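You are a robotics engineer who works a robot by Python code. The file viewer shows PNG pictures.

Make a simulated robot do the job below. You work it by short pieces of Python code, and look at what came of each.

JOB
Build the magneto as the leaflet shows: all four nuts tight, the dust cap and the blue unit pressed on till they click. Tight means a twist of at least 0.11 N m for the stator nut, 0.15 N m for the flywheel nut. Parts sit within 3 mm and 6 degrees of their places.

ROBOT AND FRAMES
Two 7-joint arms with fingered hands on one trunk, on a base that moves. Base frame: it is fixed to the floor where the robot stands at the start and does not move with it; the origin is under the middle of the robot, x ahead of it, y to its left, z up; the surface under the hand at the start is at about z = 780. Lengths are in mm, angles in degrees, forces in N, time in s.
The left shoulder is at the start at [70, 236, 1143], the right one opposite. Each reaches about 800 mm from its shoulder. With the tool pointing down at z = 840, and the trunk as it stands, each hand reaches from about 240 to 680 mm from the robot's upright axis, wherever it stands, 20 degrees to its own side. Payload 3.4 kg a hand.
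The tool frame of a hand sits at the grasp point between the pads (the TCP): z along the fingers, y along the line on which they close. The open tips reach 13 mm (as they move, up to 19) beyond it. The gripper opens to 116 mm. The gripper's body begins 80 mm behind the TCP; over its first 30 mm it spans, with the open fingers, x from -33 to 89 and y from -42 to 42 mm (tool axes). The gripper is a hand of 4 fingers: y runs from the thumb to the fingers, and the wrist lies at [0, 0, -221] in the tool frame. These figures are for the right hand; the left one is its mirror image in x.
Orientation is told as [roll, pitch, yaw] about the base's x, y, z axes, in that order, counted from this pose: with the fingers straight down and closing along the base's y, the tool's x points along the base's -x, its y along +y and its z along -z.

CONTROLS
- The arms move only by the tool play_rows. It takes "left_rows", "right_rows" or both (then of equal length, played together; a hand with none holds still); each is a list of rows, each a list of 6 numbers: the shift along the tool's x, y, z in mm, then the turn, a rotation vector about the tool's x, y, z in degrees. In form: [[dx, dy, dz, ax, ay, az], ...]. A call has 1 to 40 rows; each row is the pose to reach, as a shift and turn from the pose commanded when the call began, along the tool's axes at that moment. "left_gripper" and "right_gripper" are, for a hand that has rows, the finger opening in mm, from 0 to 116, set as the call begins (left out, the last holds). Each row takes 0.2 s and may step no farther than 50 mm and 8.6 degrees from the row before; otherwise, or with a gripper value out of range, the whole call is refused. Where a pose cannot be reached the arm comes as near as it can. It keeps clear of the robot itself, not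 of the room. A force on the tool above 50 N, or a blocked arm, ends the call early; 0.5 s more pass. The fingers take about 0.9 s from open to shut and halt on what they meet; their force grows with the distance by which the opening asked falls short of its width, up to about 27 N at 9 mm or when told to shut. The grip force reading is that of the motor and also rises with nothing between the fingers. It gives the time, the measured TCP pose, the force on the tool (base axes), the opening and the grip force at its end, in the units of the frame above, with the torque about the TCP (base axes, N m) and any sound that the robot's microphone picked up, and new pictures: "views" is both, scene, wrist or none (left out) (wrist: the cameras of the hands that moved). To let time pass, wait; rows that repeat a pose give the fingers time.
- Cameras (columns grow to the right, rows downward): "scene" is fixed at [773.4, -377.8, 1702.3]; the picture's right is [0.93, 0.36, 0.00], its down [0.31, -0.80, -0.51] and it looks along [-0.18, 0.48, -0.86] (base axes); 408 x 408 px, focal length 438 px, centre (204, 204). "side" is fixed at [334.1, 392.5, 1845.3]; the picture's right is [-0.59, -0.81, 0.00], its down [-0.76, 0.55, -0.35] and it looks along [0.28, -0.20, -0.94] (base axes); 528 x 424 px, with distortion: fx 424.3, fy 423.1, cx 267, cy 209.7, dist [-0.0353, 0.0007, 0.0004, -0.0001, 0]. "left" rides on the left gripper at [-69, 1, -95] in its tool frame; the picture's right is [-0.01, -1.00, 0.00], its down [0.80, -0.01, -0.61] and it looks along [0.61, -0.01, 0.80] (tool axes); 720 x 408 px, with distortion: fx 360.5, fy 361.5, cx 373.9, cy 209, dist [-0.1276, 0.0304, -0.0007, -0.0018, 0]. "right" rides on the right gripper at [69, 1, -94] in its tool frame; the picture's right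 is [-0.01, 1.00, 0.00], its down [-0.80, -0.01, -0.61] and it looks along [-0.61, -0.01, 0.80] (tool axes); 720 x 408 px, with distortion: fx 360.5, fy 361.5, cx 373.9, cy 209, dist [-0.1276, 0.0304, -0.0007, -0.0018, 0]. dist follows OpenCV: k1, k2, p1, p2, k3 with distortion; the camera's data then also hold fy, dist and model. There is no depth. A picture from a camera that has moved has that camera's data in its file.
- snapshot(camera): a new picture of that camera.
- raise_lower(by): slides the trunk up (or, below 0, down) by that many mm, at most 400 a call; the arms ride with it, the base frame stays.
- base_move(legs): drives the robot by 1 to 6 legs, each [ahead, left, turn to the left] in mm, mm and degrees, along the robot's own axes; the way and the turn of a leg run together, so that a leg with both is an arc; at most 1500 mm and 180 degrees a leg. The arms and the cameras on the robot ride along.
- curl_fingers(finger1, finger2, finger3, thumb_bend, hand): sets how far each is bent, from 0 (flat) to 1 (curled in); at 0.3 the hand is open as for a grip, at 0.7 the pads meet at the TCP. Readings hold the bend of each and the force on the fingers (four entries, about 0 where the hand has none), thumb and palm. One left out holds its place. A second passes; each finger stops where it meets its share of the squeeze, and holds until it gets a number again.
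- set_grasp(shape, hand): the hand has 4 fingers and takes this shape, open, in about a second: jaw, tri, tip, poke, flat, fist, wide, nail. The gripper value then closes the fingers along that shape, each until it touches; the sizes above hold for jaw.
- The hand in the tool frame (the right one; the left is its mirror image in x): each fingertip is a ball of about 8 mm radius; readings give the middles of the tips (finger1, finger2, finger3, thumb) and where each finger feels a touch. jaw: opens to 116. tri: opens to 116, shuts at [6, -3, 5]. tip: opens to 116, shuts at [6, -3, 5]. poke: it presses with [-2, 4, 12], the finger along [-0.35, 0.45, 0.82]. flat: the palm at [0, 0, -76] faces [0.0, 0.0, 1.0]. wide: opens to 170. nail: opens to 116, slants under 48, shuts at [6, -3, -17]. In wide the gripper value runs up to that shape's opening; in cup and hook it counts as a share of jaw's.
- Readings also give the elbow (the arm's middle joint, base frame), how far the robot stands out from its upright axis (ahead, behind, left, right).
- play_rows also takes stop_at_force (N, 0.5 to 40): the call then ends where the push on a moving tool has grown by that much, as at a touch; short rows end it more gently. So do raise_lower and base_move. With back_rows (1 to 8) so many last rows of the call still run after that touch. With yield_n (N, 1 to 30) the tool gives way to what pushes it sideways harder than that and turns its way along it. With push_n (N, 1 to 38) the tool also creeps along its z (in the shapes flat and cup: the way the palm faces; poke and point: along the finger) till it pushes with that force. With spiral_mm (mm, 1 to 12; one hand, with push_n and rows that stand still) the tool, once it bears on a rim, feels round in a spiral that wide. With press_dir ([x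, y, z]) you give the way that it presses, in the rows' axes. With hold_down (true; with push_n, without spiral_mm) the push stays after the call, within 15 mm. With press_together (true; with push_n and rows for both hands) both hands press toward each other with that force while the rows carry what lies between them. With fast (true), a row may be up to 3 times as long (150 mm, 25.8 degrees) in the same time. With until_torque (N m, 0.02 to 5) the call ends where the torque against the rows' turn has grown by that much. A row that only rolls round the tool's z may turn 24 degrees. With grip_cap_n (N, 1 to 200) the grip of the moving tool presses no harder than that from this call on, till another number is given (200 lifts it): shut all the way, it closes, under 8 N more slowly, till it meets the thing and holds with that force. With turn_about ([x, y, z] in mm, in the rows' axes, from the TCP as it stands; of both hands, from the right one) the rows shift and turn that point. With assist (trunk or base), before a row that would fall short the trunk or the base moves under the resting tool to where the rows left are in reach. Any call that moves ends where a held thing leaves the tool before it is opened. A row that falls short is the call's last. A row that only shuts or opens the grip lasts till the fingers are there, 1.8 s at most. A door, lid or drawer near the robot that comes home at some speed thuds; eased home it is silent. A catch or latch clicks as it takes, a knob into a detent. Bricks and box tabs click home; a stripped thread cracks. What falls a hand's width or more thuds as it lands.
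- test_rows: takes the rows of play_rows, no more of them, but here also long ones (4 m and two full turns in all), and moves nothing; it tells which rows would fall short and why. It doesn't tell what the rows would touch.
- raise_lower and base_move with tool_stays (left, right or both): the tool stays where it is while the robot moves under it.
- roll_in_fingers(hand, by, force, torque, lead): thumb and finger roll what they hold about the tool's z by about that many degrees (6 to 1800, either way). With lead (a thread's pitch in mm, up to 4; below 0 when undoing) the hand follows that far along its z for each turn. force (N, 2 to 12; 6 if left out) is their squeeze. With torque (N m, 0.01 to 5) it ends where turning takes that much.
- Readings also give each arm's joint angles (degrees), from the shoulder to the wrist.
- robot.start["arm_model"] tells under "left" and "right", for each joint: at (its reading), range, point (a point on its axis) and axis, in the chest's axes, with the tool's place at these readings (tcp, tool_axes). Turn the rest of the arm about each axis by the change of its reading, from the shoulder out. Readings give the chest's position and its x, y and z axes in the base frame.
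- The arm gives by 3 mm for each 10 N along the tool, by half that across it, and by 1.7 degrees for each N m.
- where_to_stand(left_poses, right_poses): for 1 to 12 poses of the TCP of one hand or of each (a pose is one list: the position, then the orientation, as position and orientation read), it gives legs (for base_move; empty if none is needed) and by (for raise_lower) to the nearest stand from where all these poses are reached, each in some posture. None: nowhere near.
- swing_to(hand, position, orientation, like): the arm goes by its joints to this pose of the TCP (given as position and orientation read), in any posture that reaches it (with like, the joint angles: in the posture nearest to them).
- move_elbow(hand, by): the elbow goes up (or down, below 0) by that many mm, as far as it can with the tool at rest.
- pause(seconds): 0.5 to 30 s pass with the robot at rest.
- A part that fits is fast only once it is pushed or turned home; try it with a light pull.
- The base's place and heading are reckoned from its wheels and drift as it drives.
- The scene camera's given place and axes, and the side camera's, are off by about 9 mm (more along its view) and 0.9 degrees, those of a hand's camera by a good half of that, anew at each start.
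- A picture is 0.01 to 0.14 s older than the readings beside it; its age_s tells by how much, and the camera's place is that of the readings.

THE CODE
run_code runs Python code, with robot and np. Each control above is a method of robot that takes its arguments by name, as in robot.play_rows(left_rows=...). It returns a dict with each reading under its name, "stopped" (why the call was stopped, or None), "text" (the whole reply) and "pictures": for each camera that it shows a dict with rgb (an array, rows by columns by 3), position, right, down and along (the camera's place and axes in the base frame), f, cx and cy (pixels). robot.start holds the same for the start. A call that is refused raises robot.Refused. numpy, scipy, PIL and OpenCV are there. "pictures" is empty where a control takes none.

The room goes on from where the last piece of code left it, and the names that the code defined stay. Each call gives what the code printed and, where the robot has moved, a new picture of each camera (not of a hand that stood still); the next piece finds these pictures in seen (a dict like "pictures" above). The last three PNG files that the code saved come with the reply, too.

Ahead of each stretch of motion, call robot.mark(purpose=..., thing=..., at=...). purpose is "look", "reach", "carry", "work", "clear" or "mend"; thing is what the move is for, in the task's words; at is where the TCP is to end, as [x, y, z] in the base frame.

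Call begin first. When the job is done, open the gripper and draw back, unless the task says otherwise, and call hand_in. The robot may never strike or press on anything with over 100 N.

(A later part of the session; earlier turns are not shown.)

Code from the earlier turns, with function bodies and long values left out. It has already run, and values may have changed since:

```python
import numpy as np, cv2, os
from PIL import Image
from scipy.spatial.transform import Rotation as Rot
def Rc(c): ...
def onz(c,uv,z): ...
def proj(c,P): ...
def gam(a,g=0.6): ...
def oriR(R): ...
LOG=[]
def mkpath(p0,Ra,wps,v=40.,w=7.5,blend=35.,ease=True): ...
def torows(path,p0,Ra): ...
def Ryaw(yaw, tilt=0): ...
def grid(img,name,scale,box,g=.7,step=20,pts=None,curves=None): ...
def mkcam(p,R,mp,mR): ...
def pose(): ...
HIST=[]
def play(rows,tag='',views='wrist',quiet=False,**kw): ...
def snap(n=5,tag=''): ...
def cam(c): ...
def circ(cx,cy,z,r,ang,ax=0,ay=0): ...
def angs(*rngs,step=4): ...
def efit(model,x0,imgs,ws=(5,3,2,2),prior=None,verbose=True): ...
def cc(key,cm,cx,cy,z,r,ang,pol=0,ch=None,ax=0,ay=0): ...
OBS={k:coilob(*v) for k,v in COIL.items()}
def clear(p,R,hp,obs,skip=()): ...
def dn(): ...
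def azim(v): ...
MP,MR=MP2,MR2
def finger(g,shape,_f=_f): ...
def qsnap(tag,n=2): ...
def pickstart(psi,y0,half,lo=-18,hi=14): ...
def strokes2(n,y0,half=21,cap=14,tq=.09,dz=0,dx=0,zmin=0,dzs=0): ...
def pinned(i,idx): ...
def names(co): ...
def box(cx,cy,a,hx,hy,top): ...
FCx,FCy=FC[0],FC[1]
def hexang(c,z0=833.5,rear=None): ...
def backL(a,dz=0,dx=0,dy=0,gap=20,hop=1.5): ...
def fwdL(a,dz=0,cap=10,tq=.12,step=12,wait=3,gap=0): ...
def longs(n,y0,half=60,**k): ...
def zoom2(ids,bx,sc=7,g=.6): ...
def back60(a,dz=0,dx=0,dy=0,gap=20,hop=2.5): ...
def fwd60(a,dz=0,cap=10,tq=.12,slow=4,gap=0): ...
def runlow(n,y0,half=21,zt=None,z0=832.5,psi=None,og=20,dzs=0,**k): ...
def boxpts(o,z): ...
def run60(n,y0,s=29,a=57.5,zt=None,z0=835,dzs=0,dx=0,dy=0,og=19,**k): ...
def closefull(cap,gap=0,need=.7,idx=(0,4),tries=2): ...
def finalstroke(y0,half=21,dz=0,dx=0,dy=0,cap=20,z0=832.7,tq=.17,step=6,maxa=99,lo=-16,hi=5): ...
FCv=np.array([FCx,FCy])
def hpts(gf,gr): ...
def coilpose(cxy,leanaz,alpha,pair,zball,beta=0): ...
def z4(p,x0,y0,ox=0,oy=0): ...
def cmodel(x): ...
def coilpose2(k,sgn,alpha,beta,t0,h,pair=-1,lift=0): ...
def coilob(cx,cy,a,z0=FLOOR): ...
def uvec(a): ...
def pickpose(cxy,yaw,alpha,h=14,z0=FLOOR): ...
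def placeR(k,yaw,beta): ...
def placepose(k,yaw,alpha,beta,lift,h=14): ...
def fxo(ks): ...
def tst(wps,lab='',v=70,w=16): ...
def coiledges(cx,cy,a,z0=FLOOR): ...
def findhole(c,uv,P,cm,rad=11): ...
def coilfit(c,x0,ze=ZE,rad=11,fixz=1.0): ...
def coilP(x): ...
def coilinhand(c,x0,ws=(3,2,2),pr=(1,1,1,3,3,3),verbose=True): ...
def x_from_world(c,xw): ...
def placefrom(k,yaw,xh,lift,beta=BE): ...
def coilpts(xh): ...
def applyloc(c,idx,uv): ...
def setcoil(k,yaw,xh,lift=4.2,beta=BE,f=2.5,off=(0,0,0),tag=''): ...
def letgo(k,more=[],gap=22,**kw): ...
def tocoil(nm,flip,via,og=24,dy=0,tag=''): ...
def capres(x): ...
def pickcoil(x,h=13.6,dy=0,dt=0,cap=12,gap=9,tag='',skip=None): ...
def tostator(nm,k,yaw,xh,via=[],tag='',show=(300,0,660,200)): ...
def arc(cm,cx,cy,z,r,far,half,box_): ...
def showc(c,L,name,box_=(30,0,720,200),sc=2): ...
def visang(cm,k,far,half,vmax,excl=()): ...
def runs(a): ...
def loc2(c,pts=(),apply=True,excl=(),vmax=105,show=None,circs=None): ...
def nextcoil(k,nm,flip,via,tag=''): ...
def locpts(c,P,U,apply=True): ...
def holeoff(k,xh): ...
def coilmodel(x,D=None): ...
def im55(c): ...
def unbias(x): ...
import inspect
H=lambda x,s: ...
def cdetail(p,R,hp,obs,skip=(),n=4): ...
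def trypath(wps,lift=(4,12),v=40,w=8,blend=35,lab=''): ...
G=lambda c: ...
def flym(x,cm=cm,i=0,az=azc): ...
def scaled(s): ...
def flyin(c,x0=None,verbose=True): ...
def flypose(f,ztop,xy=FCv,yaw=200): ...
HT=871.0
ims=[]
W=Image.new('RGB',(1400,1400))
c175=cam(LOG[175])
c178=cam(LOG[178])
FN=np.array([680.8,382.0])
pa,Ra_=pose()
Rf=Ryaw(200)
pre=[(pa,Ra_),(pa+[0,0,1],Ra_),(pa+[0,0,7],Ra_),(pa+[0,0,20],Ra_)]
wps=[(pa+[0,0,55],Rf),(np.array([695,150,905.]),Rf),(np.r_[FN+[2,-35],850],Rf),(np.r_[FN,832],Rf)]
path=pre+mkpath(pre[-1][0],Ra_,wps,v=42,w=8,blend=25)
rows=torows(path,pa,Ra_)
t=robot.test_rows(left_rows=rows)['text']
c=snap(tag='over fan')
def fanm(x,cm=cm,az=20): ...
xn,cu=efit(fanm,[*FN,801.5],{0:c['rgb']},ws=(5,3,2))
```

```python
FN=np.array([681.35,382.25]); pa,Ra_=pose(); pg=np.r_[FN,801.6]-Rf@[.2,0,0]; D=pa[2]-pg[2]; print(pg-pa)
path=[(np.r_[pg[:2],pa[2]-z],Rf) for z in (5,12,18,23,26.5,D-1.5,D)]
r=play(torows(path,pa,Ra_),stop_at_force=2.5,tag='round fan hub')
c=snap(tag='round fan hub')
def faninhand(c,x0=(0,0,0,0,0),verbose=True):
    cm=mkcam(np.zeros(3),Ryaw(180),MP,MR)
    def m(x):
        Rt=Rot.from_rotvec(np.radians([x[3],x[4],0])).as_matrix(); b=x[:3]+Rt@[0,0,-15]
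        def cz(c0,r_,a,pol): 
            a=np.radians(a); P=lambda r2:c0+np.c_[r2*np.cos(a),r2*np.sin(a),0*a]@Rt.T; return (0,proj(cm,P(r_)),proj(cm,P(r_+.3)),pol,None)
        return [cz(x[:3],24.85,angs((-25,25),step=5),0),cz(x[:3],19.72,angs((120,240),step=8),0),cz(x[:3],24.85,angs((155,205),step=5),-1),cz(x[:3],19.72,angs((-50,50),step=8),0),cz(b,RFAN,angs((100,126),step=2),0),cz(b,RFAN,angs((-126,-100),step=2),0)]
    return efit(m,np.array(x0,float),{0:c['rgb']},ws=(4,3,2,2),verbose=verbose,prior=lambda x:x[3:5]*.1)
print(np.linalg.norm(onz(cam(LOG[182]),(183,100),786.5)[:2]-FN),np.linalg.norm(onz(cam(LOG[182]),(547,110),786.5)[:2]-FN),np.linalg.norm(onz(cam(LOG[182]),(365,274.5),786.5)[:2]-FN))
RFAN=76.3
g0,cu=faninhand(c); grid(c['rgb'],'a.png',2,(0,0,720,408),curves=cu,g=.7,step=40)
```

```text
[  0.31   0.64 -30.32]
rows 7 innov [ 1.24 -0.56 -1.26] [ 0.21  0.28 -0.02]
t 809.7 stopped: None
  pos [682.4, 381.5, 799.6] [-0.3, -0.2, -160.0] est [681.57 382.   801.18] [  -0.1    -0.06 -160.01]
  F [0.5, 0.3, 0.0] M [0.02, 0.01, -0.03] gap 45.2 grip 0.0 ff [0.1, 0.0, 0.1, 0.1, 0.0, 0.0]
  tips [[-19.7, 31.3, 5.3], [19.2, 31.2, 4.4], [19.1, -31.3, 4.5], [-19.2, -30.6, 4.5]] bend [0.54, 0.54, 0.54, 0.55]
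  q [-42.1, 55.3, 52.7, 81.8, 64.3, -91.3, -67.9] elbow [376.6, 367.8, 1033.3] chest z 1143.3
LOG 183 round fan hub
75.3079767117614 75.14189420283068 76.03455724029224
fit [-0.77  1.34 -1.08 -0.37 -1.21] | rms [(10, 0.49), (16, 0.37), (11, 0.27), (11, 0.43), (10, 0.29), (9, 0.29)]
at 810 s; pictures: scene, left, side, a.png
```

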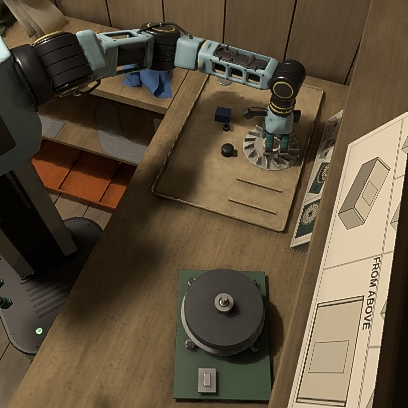

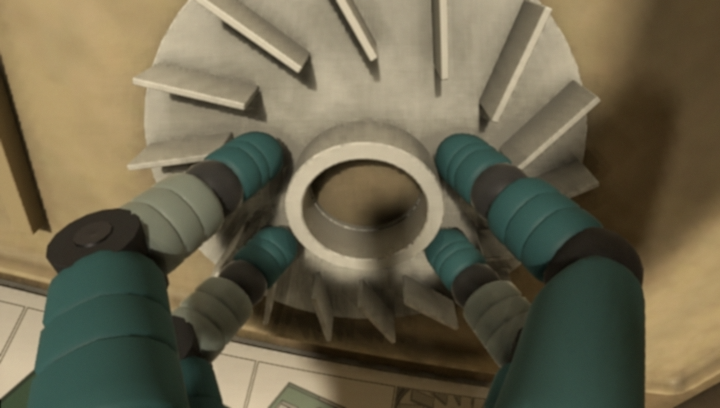

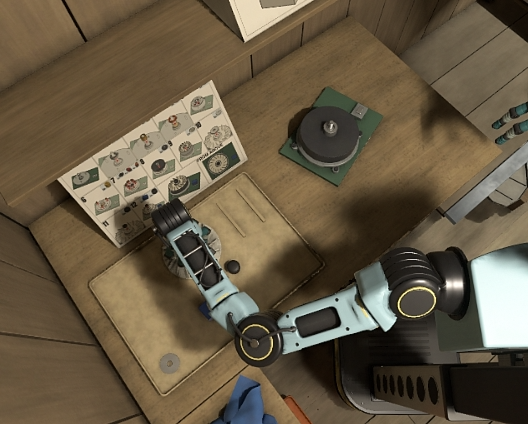

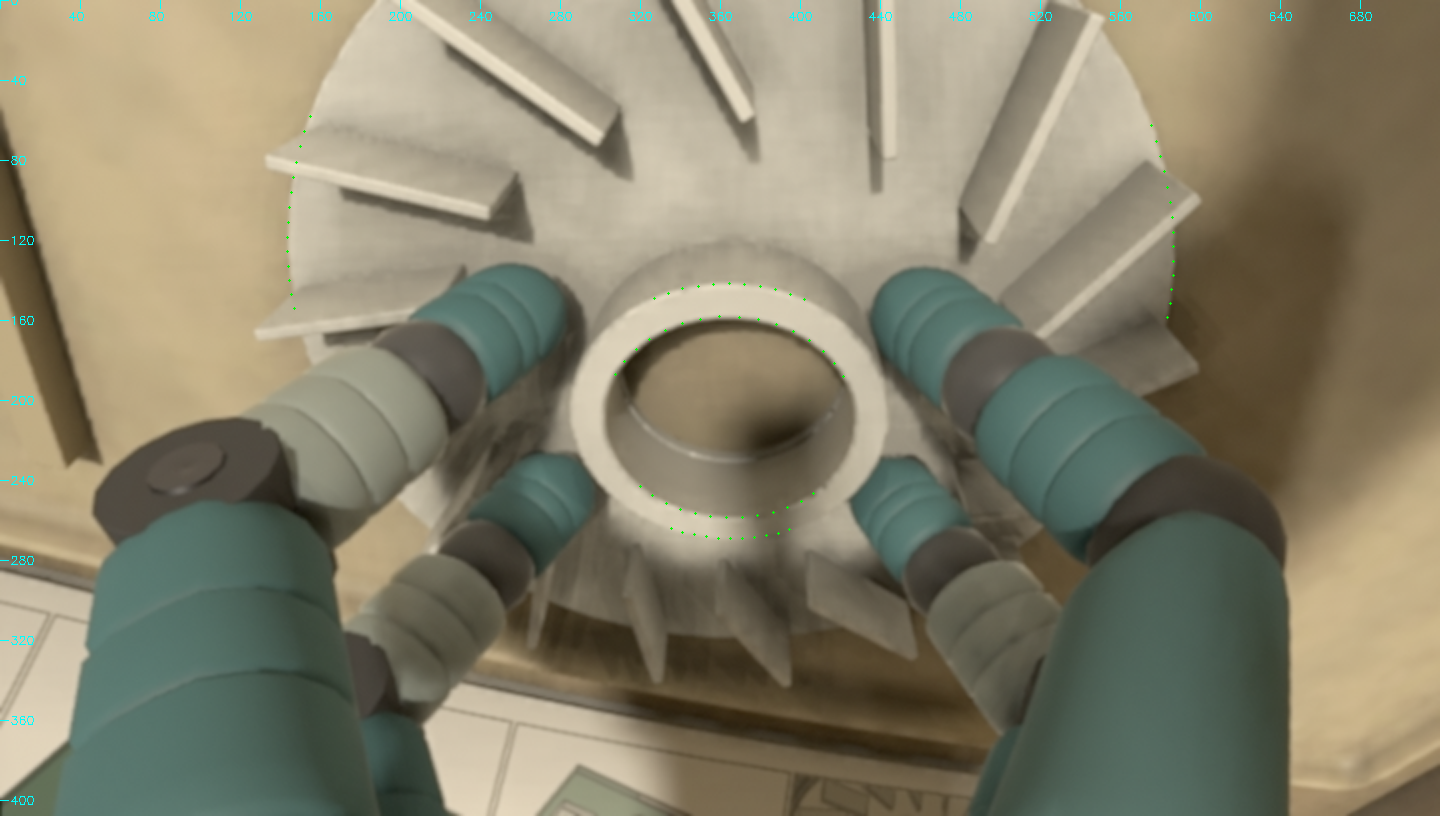

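```python
RFAN=75.3
r=play([[0]*6]*2,left_gripper=24,grip_cap_n=15,tag='grip fan')
if min(r['left_finger forces'][i] for i in (0,1,2,4))>2:
    robot.mark(purpose='carry',thing='fan',at=[717,-94,871])
    pa,Ra_=pose(); r=play(torows([(pa+[0,0,h],Ra_) for h in (3,10,20,28)],pa,Ra_),tag='lift fan')
c=snap(tag='fan held'); g1,cu=faninhand(c,[0,.3,0,0,0]); grid(c['rgb'],'a.png',2,(0,0,720,408),curves=cu,g=.7,step=40)
```

```text
rows 2 innov [ 1.08 -0.52 -1.09] [ 0.14  0.18 -0.02]
t 810.9 stopped: None
  pos [682.7, 381.3, 799.3] [-0.3, -0.2, -160.0] est [681.85 381.87 800.91] [  -0.15   -0.09 -160.01]
  F [-0.4, -0.3, -0.5] M [-0.01, -0.02, 0.0] gap 33.6 grip 10.2 ff [9.6, 9.2, 9.3, 0.0, 9.1, 0.0]
  tips [[-19.2, 23.4, 3.8], [19.1, 22.9, 4.8], [19.8, -23.0, 3.9], [-19.2, -24.1, 3.9]] bend [0.59, 0.6, 0.6, 0.58]
  q [-42.0, 55.3, 52.7, 81.8, 64.3, -91.2, -67.9] elbow [374.6, 361.5, 1029.0] chest z 1143.3
  * left_mean force [0.08, 0.04, 0.06]
  * left_touch [[-15.8, 18.1, 4.1], [15.9, 18.4, 3.4], [16.3, -17.8, 4.5], [-17.5, -18.5, 4.7]]
  * right_mean force [0.05, -0.13, -0.27]
rows 4 innov [ 1.08  0.19 -0.21] [ 0.17  0.07 -0.05]
t 812.2 stopped: None
  pos [682.8, 382.3, 829.2] [-0.3, -0.1, -160.0] est [682.06 381.9  828.87] [  -0.18   -0.09 -160.02]
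  F [0.0, 0.5, -0.9] M [0.05, 0.03, 0.04] gap 33.6 grip 15.2 ff [12.9, 12.5, 12.4, 0.0, 11.7, 0.1]
  tips [[-19.2, 23.4, 3.8], [19.4, 21.4, 3.6], [19.0, -21.2, 3.2], [-19.2, -24.1, 3.9]] bend [0.59, 0.6, 0.6, 0.58]
  q [-43.1, 55.7, 57.2, 84.0, 64.6, -95.5, -67.6] elbow [375.7, 367.9, 1037.5] chest z 1143.3
  * left_touch [[-15.0, 19.6, 3.9], [15.9, 17.5, 3.6], [16.4, -18.0, 4.3], [-17.2, -19.3, 4.2]]
LOG 184 fan held
fit [-1.15 -0.25  0.36  0.16 -0.27] | rms [(10, 0.42), (16, 0.29), (11, 0.24), (10, 0.33), (12, 0.27), (12, 0.27)]
at 812 s; pictures: scene, left, side, a.png
```

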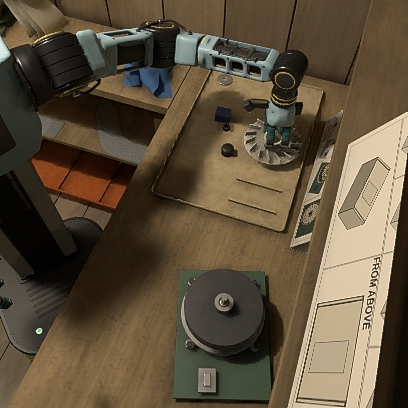

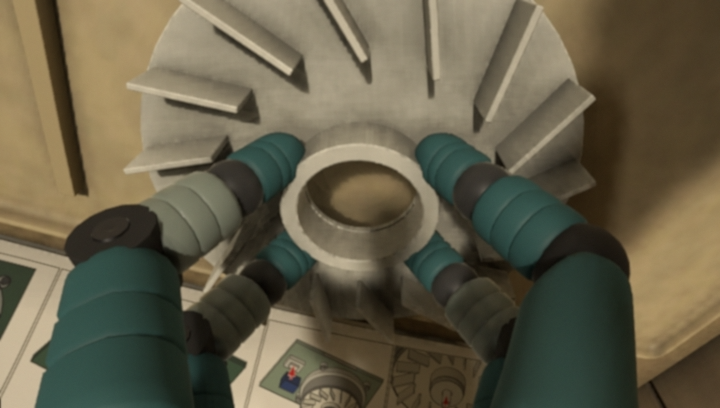

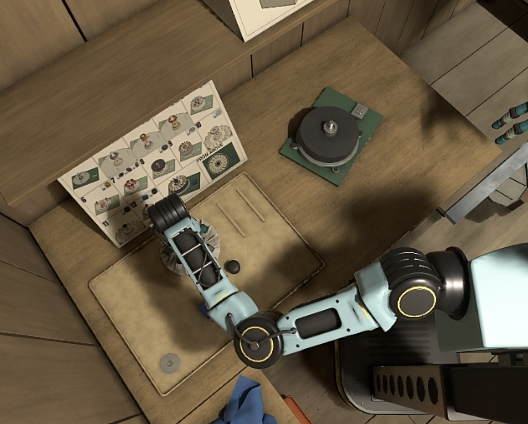

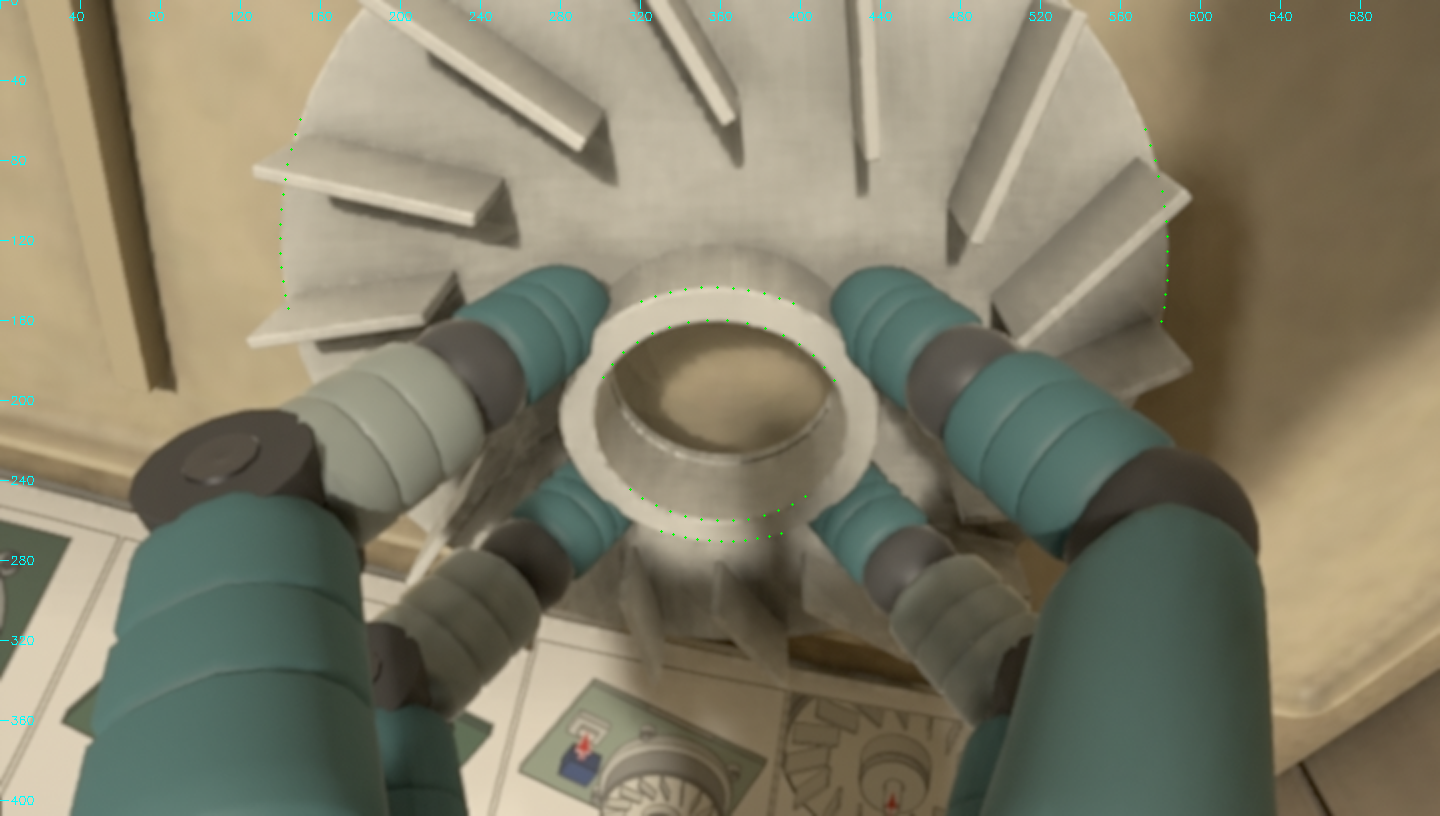

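```python
pa,Ra_=pose(); tgt,Rg=flypose(np.array([-.6,-.25,0,0,0]),0,xy=np.array([717.0,-93.8])); print(tgt)
wps=[(np.array([686,270,865.]),Rf),(np.array([703,40,926.]),Rf),(tgt+[0,0,926],Rf)]
path=mkpath(pa,Ra_,wps,v=40,w=8,blend=50)+[(tgt+[0,0,z],Rf) for z in (922,912,901,894,892.5)]
print(np.array([p_ for p_,_ in path]).round()); rows=torows(path,pa,Ra_); t=robot.test_rows(left_rows=rows)['text']; print(t[:100]); assert 'every row' in t
r=play(rows,tag='fan over hub')
c=snap(tag='fan over hub'); g2,cu=faninhand(c,g1); cm=cam(c)
cur=[proj(cm,circ(FCx,FCy,894.9,5,angs((0,345),step=15))),proj(cm,circ(FCx,FCy,HT,10,angs((0,345),step=15))),proj(cm,circ(FCx,FCy,HT,18.73,angs((0,350),step=10)))]
grid(c['rgb'],'a.png',6,(250,110,480,290),curves=cu+cur,g=.8,step=10)
```

```text
[717.48 -93.36   0.  ]
[[682. 371. 832.]
 [684. 338. 843.]
 [685. 302. 855.]
 [687. 267. 865.]
 [689. 231. 875.]
 [692. 195. 885.]
 [694. 159. 894.]
 [697. 123. 904.]
 [700.  87. 914.]
 [702.  51. 921.]
 [706.  14. 925.]
 [710. -23. 926.]
 [714. -60. 926.]
 [717. -85. 926.]
 [717. -93. 926.]
 [717. -93. 922.]
 [717. -93. 912.]
 [717. -93. 901.]
 [717. -93. 894.]
 [717. -93. 892.]]
every row is in reach
left fingertips at the last pose, as now bent (base frame): [[706.0, -122.0, 8
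rows 20 innov [-2.21 -0.66  2.2 ] [-0.09  0.05 -0.18]
t 816.4 stopped: None
  pos [715.1, -93.3, 894.2] [0.1, -0.1, -160.2] est [716.6  -93.62 893.38] [   0.03   -0.03 -160.07]
  F [-0.2, 0.1, -0.8] M [0.0, 0.01, 0.0] gap 33.1 grip 15.3 ff [13.4, 13.2, 12.9, 0.0, 12.5, 0.0]
  tips [[-19.4, 23.2, 4.2], [19.4, 21.4, 3.6], [19.0, -21.2, 3.2], [-19.2, -24.1, 3.9]] bend [0.6, 0.6, 0.6, 0.58]
  q [-60.2, 138.3, 39.2, 83.4, 117.6, -65.1, -8.1] elbow [556.8, 145.7, 1231.2] chest z 1144.6
  * left_touch [[-16.4, 18.8, 3.7], [16.4, 18.0, 4.4], [15.6, -17.4, 4.0], [-17.4, -18.3, 4.3]]
LOG 185 fan over hub
fit [-0.87 -0.06  0.63  0.04 -0.43] | rms [(11, 0.31), (16, 0.33), (11, 0.24), (9, 0.68), (13, 0.24), (10, 0.1)]
at 816 s; pictures: scene, left, side, a.png
```

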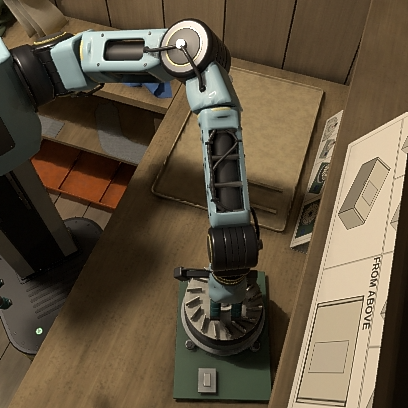

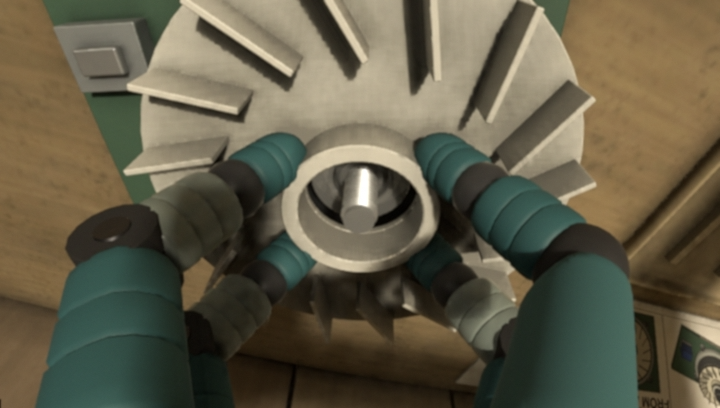

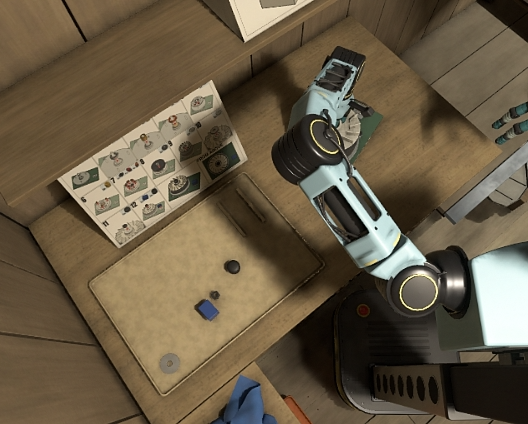

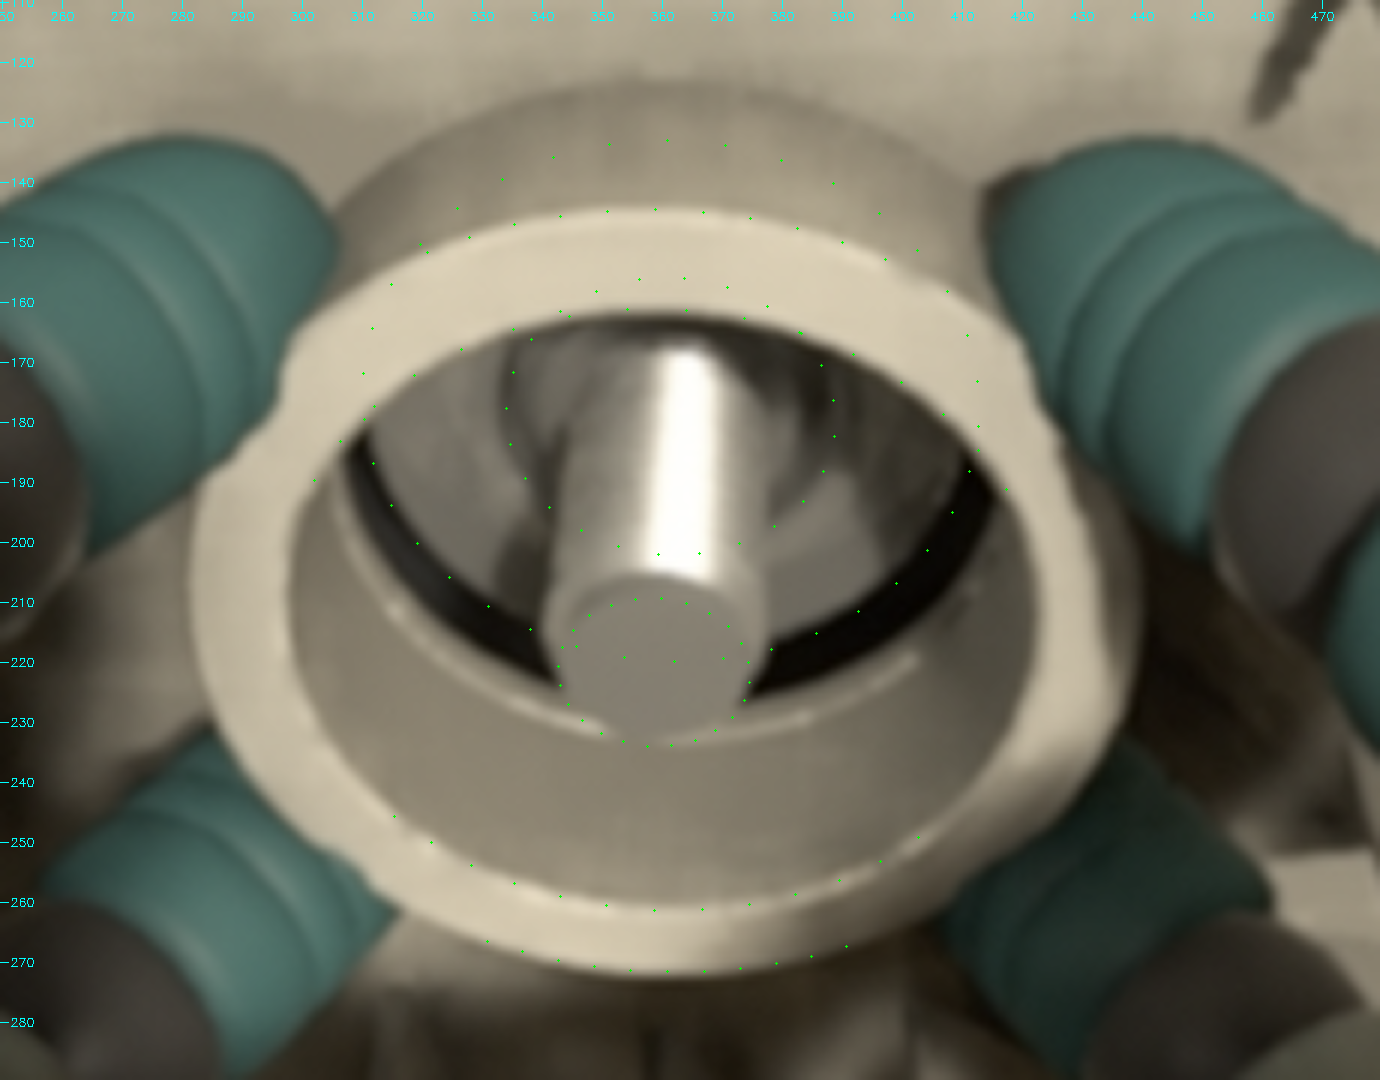

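```python
tip=onz(cm,(358.3,220.2),894.9); print(tip)
xhb,_=efit(lambda x:[cc(0,cm,x[0],x[1],HT,18.73,angs((-55,-5),(45,100),step=6),-1)],FCv,{0:G(c)},ws=(3,2,2))
ctr=(tip[:2]+xhb)/2
pa,Ra_=pose(); pg,Rg=flypose(np.array([-.75,-.06,.5,0,-.3]),868.5,xy=ctr); print(pg-pa,oriR(Rg)); D=pa[2]-pg[2]
path=[(np.r_[pg[:2],pa[2]-z],Rg) for z in (2,4,6,9,13,17,20,22,23.5,D)]
r=play(torows(path,pa,Ra_),stop_at_force=4,tag='fan down')
c=snap(tag='fan down'); g3,cu=faninhand(c,g2); cm=cam(c); print('fan hub top z',c['pe'][2]+g3[2])
cur=[proj(cm,circ(FCx,FCy,894.9,5,angs((0,345),step=15))),proj(cm,circ(FCx,FCy,HT,18.73,angs((0,350),step=10)))]
grid(c['rgb'],'a.png',5,(240,110,490,320),curves=cur,g=.8,step=10)
```

```text
[716.67 -94.14 894.9 ]
fit [716.53 -94.32] | rms [(19, 0.4)]
[  0.69  -0.3  -25.38] [   0.    -0.3 -160. ]
rows 10 innov [-1.15 -0.43  2.07] [ 0.02 -0.25 -0.18]
t 819.4 stopped: stopped in row 10 (left hand): the force on the tool changed by as much as was asked; the commanded pose now lies on the row's line, as far along as the tool got
  pos [715.7, -94.8, 870.7] [0.1, -0.1, -160.2] est [716.13 -94.36 870.06] [   0.06   -0.06 -160.18]
  F [0.8, -0.7, -0.1] M [0.03, 0.03, -0.04] gap 33.2 grip 15.1 ff [14.6, 14.2, 14.0, 0.0, 13.3, 0.1]
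  tips [[-19.4, 23.2, 4.2], [19.4, 21.4, 3.6], [19.0, -21.2, 3.2], [-19.2, -24.1, 3.9]] bend [0.6, 0.61, 0.6, 0.58]
  q [-63.4, 138.9, 38.9, 82.4, 117.0, -62.3, -8.1] elbow [562.8, 138.0, 1222.3] chest z 1144.5
  * left_touch [[-16.4, 18.9, 3.8], [16.4, 17.8, 4.5], [16.0, -17.7, 3.8], [-17.4, -18.5, 3.9]]
  * stopped in row 10 (left hand) the force on the tool changed by as much as was asked; the commanded pose now lies on the row's line, as far along as the tool got
LOG 186 fan down
fit [-0.83  0.1   0.68 -0.05 -0.12] | rms [(4, 0.28), (16, 0.24), (11, 0.25), (5, 0.49), (12, 0.23), (10, 0.16)]
fan hub top z 870.743914219608
at 819 s; pictures: scene, left, side, a.png
```

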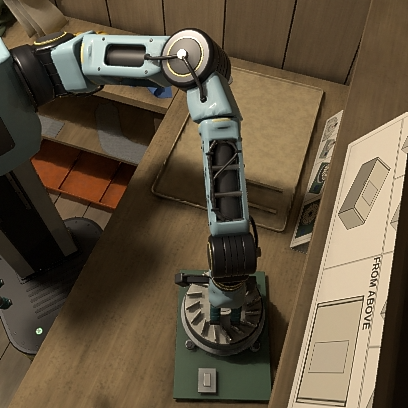

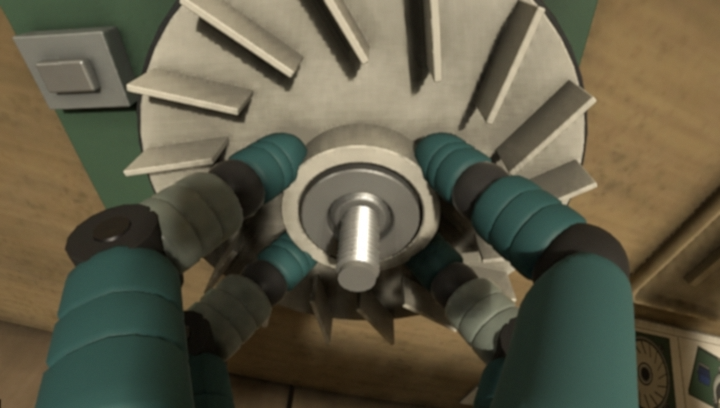

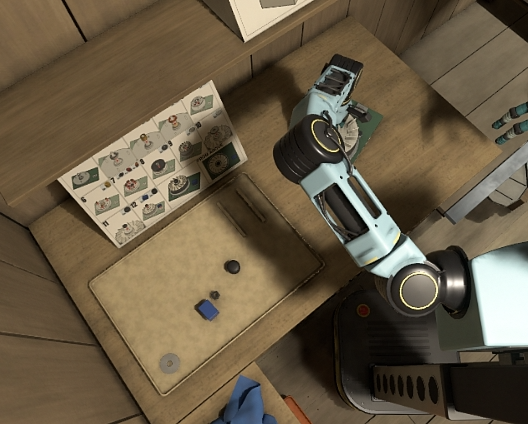

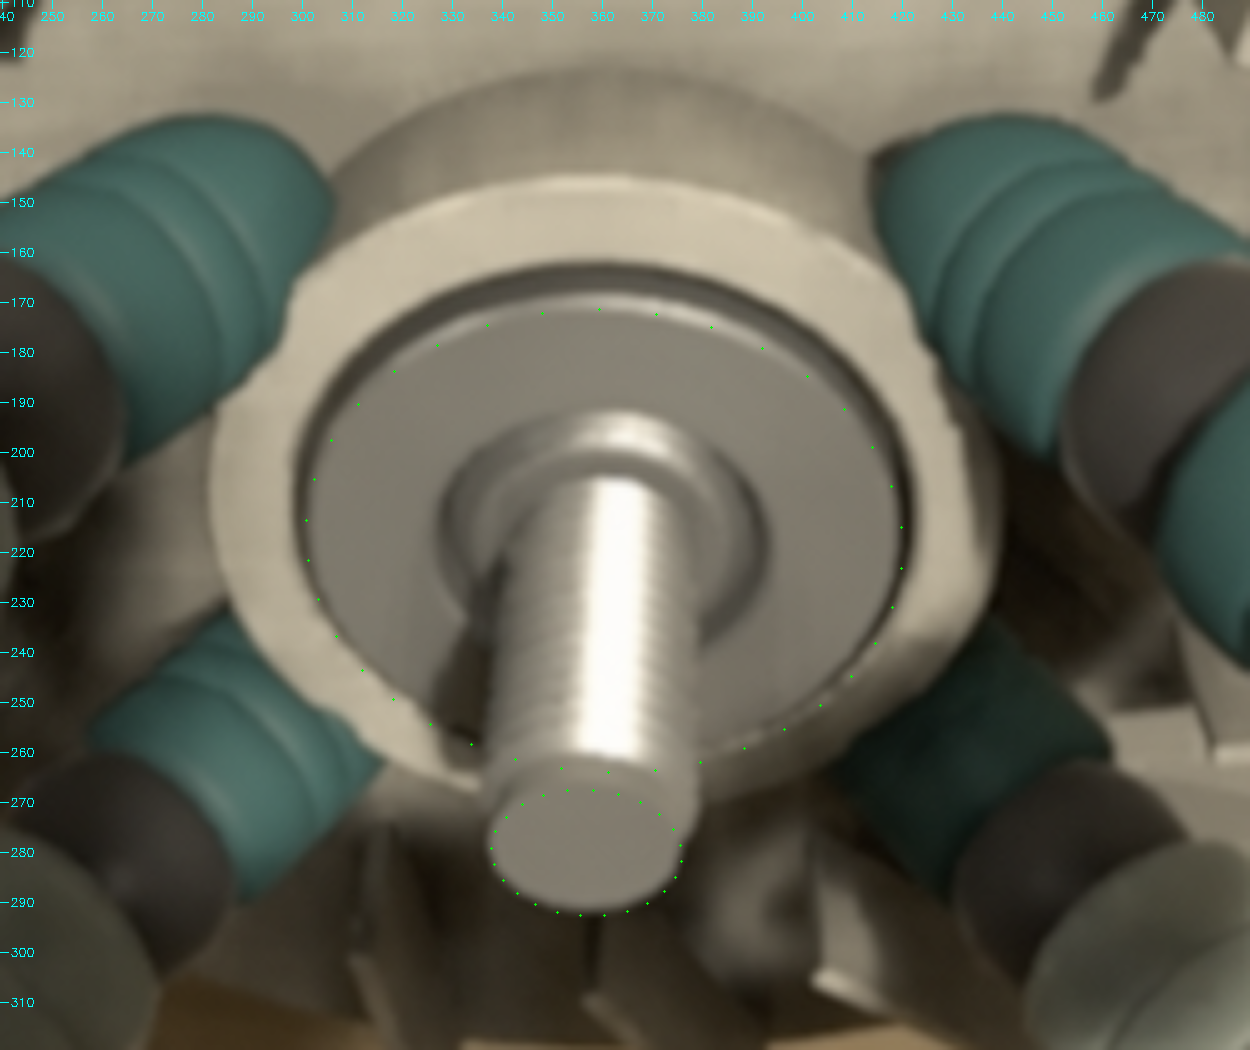

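```python
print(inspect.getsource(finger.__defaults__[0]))
for i,c_ in enumerate(LOG[:60]): print(i,c_['tag'],c_.get('gap'),end=' | ')
print()
for j,h in enumerate(HIST[:70]):
    r_=h[3]; tips=np.array(r_['left_fingertips'])
    if tips[:,2].mean()<-3: print(j,h[0],len(h[1]),h[2],'z',r_['left_position'][2],'gap',r_['left_finger_gap'],'F',r_['left_ft_force'],'ff',r_['left_finger forces'],'touch',r_.get('left_touch'),'tips',tips.tolist(),r_['stopped'] and r_['stopped'][:60])
```

```text
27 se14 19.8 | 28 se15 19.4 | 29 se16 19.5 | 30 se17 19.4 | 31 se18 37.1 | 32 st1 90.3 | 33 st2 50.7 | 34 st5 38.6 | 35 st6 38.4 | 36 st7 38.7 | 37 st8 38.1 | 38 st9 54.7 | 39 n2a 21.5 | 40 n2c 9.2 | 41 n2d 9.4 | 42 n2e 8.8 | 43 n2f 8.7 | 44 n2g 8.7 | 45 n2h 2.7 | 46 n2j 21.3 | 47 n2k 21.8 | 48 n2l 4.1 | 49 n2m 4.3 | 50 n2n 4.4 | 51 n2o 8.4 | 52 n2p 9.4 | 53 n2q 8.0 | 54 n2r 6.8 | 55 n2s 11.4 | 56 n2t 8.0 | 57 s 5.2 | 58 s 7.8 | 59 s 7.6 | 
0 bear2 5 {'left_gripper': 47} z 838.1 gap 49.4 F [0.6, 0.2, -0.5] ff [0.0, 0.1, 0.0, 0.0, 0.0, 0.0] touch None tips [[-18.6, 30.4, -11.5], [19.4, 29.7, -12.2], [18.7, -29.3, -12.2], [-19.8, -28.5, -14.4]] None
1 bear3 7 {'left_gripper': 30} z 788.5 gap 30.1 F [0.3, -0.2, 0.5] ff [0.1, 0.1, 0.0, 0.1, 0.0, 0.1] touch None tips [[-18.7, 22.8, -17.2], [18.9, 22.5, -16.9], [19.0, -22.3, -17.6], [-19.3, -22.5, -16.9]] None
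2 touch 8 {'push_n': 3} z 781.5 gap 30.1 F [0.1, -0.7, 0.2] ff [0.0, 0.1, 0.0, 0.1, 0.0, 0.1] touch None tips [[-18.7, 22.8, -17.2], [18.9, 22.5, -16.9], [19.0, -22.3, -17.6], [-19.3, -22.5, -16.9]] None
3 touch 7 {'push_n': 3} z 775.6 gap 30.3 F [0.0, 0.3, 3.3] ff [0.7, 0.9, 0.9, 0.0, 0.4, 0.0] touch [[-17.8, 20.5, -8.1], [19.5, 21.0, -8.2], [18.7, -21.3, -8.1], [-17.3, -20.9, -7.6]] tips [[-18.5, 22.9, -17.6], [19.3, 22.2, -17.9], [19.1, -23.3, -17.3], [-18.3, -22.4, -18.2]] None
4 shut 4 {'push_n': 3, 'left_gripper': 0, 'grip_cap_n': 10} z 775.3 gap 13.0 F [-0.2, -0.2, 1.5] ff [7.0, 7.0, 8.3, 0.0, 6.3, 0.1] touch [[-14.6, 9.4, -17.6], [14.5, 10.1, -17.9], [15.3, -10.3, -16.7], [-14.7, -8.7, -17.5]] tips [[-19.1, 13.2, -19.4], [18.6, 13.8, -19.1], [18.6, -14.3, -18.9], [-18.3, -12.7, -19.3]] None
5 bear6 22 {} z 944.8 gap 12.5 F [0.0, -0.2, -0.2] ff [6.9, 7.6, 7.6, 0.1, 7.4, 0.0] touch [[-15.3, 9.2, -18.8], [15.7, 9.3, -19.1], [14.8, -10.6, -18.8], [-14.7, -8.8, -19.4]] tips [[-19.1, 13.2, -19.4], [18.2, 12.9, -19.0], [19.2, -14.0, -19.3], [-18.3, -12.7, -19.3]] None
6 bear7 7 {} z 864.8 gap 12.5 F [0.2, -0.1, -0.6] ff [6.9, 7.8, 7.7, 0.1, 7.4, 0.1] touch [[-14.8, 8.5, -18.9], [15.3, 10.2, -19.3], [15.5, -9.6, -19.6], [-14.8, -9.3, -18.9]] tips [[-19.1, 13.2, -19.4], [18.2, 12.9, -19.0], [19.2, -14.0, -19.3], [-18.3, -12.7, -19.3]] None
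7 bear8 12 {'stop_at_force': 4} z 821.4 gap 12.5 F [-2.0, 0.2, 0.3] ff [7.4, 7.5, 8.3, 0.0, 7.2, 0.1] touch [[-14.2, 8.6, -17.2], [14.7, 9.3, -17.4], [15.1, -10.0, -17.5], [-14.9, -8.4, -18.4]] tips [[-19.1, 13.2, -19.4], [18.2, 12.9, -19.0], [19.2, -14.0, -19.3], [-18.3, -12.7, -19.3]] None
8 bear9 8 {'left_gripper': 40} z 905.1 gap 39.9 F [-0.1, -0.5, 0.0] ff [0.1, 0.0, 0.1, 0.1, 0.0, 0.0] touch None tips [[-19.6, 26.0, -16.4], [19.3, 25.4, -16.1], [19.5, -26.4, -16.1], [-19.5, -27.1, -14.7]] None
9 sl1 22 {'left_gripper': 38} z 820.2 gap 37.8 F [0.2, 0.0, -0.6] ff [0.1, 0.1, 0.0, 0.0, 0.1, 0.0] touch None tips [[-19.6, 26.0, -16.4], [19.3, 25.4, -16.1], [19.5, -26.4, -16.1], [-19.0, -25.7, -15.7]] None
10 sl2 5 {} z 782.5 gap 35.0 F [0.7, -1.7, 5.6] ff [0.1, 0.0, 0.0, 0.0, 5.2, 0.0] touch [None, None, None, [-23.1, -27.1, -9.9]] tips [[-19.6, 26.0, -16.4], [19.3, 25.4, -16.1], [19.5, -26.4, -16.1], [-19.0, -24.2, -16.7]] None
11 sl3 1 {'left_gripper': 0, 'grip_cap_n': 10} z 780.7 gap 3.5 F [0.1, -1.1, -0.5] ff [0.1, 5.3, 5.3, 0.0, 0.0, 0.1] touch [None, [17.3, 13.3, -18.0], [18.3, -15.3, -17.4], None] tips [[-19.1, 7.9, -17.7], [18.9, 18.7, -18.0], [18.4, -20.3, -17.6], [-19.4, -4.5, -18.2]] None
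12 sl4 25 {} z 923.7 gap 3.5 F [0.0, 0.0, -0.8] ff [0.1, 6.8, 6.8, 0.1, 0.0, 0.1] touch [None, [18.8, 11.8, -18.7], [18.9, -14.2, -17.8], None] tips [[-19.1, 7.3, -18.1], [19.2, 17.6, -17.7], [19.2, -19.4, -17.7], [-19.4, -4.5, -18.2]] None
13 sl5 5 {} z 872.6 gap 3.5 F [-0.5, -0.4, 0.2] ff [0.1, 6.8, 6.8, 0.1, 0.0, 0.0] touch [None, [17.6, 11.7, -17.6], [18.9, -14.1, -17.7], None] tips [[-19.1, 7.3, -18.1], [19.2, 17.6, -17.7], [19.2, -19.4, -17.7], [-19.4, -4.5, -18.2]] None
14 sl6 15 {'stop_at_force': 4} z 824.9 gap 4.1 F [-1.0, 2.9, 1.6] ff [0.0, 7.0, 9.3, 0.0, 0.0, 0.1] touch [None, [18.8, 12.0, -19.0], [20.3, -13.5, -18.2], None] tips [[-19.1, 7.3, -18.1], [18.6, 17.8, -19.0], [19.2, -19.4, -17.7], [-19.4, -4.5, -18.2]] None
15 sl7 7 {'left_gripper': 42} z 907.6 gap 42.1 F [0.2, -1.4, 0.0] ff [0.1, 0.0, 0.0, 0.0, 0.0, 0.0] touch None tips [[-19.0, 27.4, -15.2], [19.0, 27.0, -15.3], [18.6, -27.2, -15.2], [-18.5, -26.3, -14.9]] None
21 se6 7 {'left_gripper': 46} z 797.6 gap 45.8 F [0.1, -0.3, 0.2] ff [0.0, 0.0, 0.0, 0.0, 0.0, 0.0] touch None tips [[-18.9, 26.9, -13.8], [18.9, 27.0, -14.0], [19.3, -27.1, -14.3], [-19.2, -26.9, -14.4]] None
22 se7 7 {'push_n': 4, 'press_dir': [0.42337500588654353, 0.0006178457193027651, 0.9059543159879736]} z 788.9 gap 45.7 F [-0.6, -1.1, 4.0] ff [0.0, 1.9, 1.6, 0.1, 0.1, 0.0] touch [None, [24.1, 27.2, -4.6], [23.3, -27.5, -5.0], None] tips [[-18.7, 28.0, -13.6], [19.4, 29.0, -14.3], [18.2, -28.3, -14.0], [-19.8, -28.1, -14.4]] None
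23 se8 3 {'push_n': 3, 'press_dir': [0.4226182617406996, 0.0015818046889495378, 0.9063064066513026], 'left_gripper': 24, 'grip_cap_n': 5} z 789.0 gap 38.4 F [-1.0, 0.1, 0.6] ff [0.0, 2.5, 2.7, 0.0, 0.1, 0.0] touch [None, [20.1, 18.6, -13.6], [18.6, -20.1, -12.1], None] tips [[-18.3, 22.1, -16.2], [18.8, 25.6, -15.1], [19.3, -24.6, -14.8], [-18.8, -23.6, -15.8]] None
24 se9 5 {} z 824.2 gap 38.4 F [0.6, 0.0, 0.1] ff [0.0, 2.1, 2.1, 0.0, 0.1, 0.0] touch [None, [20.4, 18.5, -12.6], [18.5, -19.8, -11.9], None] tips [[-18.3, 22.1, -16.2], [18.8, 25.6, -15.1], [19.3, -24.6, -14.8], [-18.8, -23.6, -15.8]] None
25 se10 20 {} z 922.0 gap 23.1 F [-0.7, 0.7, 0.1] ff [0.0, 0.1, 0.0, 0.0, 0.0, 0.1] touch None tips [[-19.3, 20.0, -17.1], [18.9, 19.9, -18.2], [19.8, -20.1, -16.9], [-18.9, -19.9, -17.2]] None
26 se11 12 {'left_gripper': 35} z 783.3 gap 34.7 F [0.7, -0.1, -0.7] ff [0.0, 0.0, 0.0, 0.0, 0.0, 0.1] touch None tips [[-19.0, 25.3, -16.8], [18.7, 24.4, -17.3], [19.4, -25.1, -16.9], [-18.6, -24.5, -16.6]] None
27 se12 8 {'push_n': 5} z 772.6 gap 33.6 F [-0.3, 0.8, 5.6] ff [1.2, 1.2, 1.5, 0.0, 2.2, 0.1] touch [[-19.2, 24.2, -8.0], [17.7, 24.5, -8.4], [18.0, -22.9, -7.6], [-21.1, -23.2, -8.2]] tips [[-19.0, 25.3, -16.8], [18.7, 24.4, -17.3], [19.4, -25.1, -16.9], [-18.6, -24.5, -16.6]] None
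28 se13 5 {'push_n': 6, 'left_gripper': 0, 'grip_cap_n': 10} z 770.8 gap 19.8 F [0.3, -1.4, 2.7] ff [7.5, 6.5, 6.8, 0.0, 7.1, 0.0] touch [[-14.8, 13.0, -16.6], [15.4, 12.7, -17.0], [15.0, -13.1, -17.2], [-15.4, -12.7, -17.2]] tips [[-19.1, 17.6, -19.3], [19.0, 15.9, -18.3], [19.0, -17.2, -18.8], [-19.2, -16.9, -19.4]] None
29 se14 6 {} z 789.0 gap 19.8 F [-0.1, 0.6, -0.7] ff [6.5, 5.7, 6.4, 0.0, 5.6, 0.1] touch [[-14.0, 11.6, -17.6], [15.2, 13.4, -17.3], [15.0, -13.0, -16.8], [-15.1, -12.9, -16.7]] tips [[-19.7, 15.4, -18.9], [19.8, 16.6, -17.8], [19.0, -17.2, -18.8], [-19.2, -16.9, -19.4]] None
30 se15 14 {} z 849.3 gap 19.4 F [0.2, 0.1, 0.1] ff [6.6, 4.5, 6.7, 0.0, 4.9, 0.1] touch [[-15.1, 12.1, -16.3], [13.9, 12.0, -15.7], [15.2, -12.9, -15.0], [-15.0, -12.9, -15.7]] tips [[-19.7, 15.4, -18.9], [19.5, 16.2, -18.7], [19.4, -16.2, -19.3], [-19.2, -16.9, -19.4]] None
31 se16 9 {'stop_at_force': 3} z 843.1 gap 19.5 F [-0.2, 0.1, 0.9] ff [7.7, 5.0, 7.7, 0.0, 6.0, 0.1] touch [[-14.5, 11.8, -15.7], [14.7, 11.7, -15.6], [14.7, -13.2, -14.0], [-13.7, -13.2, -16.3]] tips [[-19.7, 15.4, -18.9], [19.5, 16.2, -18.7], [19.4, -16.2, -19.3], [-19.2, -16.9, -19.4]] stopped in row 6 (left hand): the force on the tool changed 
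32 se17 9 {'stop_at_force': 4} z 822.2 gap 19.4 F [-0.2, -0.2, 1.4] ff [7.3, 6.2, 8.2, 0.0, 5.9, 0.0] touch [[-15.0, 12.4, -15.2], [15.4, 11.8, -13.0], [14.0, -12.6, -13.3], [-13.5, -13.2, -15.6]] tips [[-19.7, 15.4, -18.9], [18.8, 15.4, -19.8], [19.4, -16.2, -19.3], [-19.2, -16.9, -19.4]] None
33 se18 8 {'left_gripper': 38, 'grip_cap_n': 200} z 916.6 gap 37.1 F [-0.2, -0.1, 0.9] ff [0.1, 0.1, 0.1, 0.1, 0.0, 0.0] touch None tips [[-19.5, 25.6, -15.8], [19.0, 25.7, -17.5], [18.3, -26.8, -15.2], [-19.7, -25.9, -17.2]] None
at 819 s; pictures: none, as the robot has not moved
```

```python
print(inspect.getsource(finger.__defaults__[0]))
for i in range(0,32): print(i,LOG[i]['tag'],LOG[i].get('gap'),end=' | ')
zoom2([25,26,27],(240,120,480,340),sc=2,g=.6)
W_=np.array([478.5,576.3,787]); 
for i,c_ in enumerate(LOG):
    if 'pe' not in c_: continue
    cm_=cam(c_); q=(W_-cm_['position'])@Rc(cm_)
    if q[2]>30 and abs(q[0]/q[2])<1.2 and abs(q[1]/q[2])<.7:
        u=proj(cm_,W_)[0]
        if 0<u[0]<720 and 0<u[1]<408: print(i,c_['tag'],u.round(),round(float(q[2])),cm_['position'].round())
```

```text
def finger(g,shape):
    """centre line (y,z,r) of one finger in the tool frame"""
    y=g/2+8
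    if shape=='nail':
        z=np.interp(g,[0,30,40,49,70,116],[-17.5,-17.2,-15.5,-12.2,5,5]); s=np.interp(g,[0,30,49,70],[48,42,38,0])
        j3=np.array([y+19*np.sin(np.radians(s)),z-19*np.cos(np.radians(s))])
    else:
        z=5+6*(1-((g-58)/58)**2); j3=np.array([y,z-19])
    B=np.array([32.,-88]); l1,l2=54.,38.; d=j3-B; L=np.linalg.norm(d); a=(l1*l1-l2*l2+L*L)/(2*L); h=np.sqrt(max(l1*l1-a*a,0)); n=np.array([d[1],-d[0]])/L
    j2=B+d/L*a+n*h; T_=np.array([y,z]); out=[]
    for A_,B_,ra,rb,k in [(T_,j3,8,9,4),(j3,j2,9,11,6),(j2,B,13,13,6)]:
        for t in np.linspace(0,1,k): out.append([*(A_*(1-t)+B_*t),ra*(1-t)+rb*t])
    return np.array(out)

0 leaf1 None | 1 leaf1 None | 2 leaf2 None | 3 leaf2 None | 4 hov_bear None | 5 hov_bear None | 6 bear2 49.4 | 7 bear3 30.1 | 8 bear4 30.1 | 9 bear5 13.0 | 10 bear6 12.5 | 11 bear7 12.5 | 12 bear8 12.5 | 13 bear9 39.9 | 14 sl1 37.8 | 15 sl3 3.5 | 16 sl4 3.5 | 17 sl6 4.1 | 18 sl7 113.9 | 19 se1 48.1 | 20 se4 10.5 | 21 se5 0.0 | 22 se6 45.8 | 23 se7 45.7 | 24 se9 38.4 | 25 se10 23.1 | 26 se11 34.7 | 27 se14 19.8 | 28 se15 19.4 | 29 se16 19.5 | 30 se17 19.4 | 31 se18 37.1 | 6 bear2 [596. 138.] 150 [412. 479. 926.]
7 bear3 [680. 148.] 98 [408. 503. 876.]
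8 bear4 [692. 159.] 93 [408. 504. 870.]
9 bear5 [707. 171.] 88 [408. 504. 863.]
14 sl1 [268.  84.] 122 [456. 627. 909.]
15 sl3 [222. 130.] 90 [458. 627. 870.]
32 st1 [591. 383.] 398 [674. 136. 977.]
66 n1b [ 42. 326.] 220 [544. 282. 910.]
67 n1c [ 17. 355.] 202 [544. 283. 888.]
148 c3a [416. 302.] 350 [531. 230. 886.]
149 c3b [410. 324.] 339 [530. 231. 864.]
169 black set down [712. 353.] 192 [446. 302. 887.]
at 819 s; pictures: a.png
```

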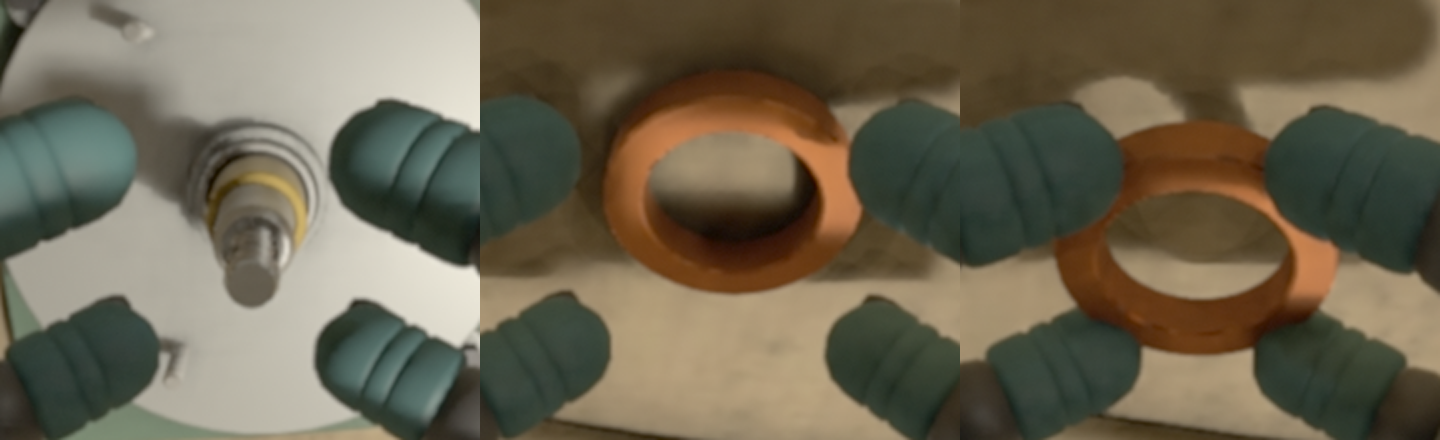

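```python
ims=[]
for i in (6,14,15,148):
    cm_=cam(LOG[i]); u=proj(cm_,W_)[0]; h=75 if i!=148 else 35; im=np.pad(np.clip(LOG[i]['rgb'],0,255),((150,150),(150,150),(0,0))); x0,y0=int(u[0])+150,int(u[1])+150
    ims.append(cv2.resize(gam(im[y0-h:y0+h,x0-int(h*1.4):x0+int(h*1.4)],.6),(700,500),interpolation=cv2.INTER_CUBIC))
Image.fromarray(np.vstack([np.hstack(ims[:2]),np.hstack(ims[2:])])).save('a.png')
```

```text
at 819 s; pictures: a.png
```

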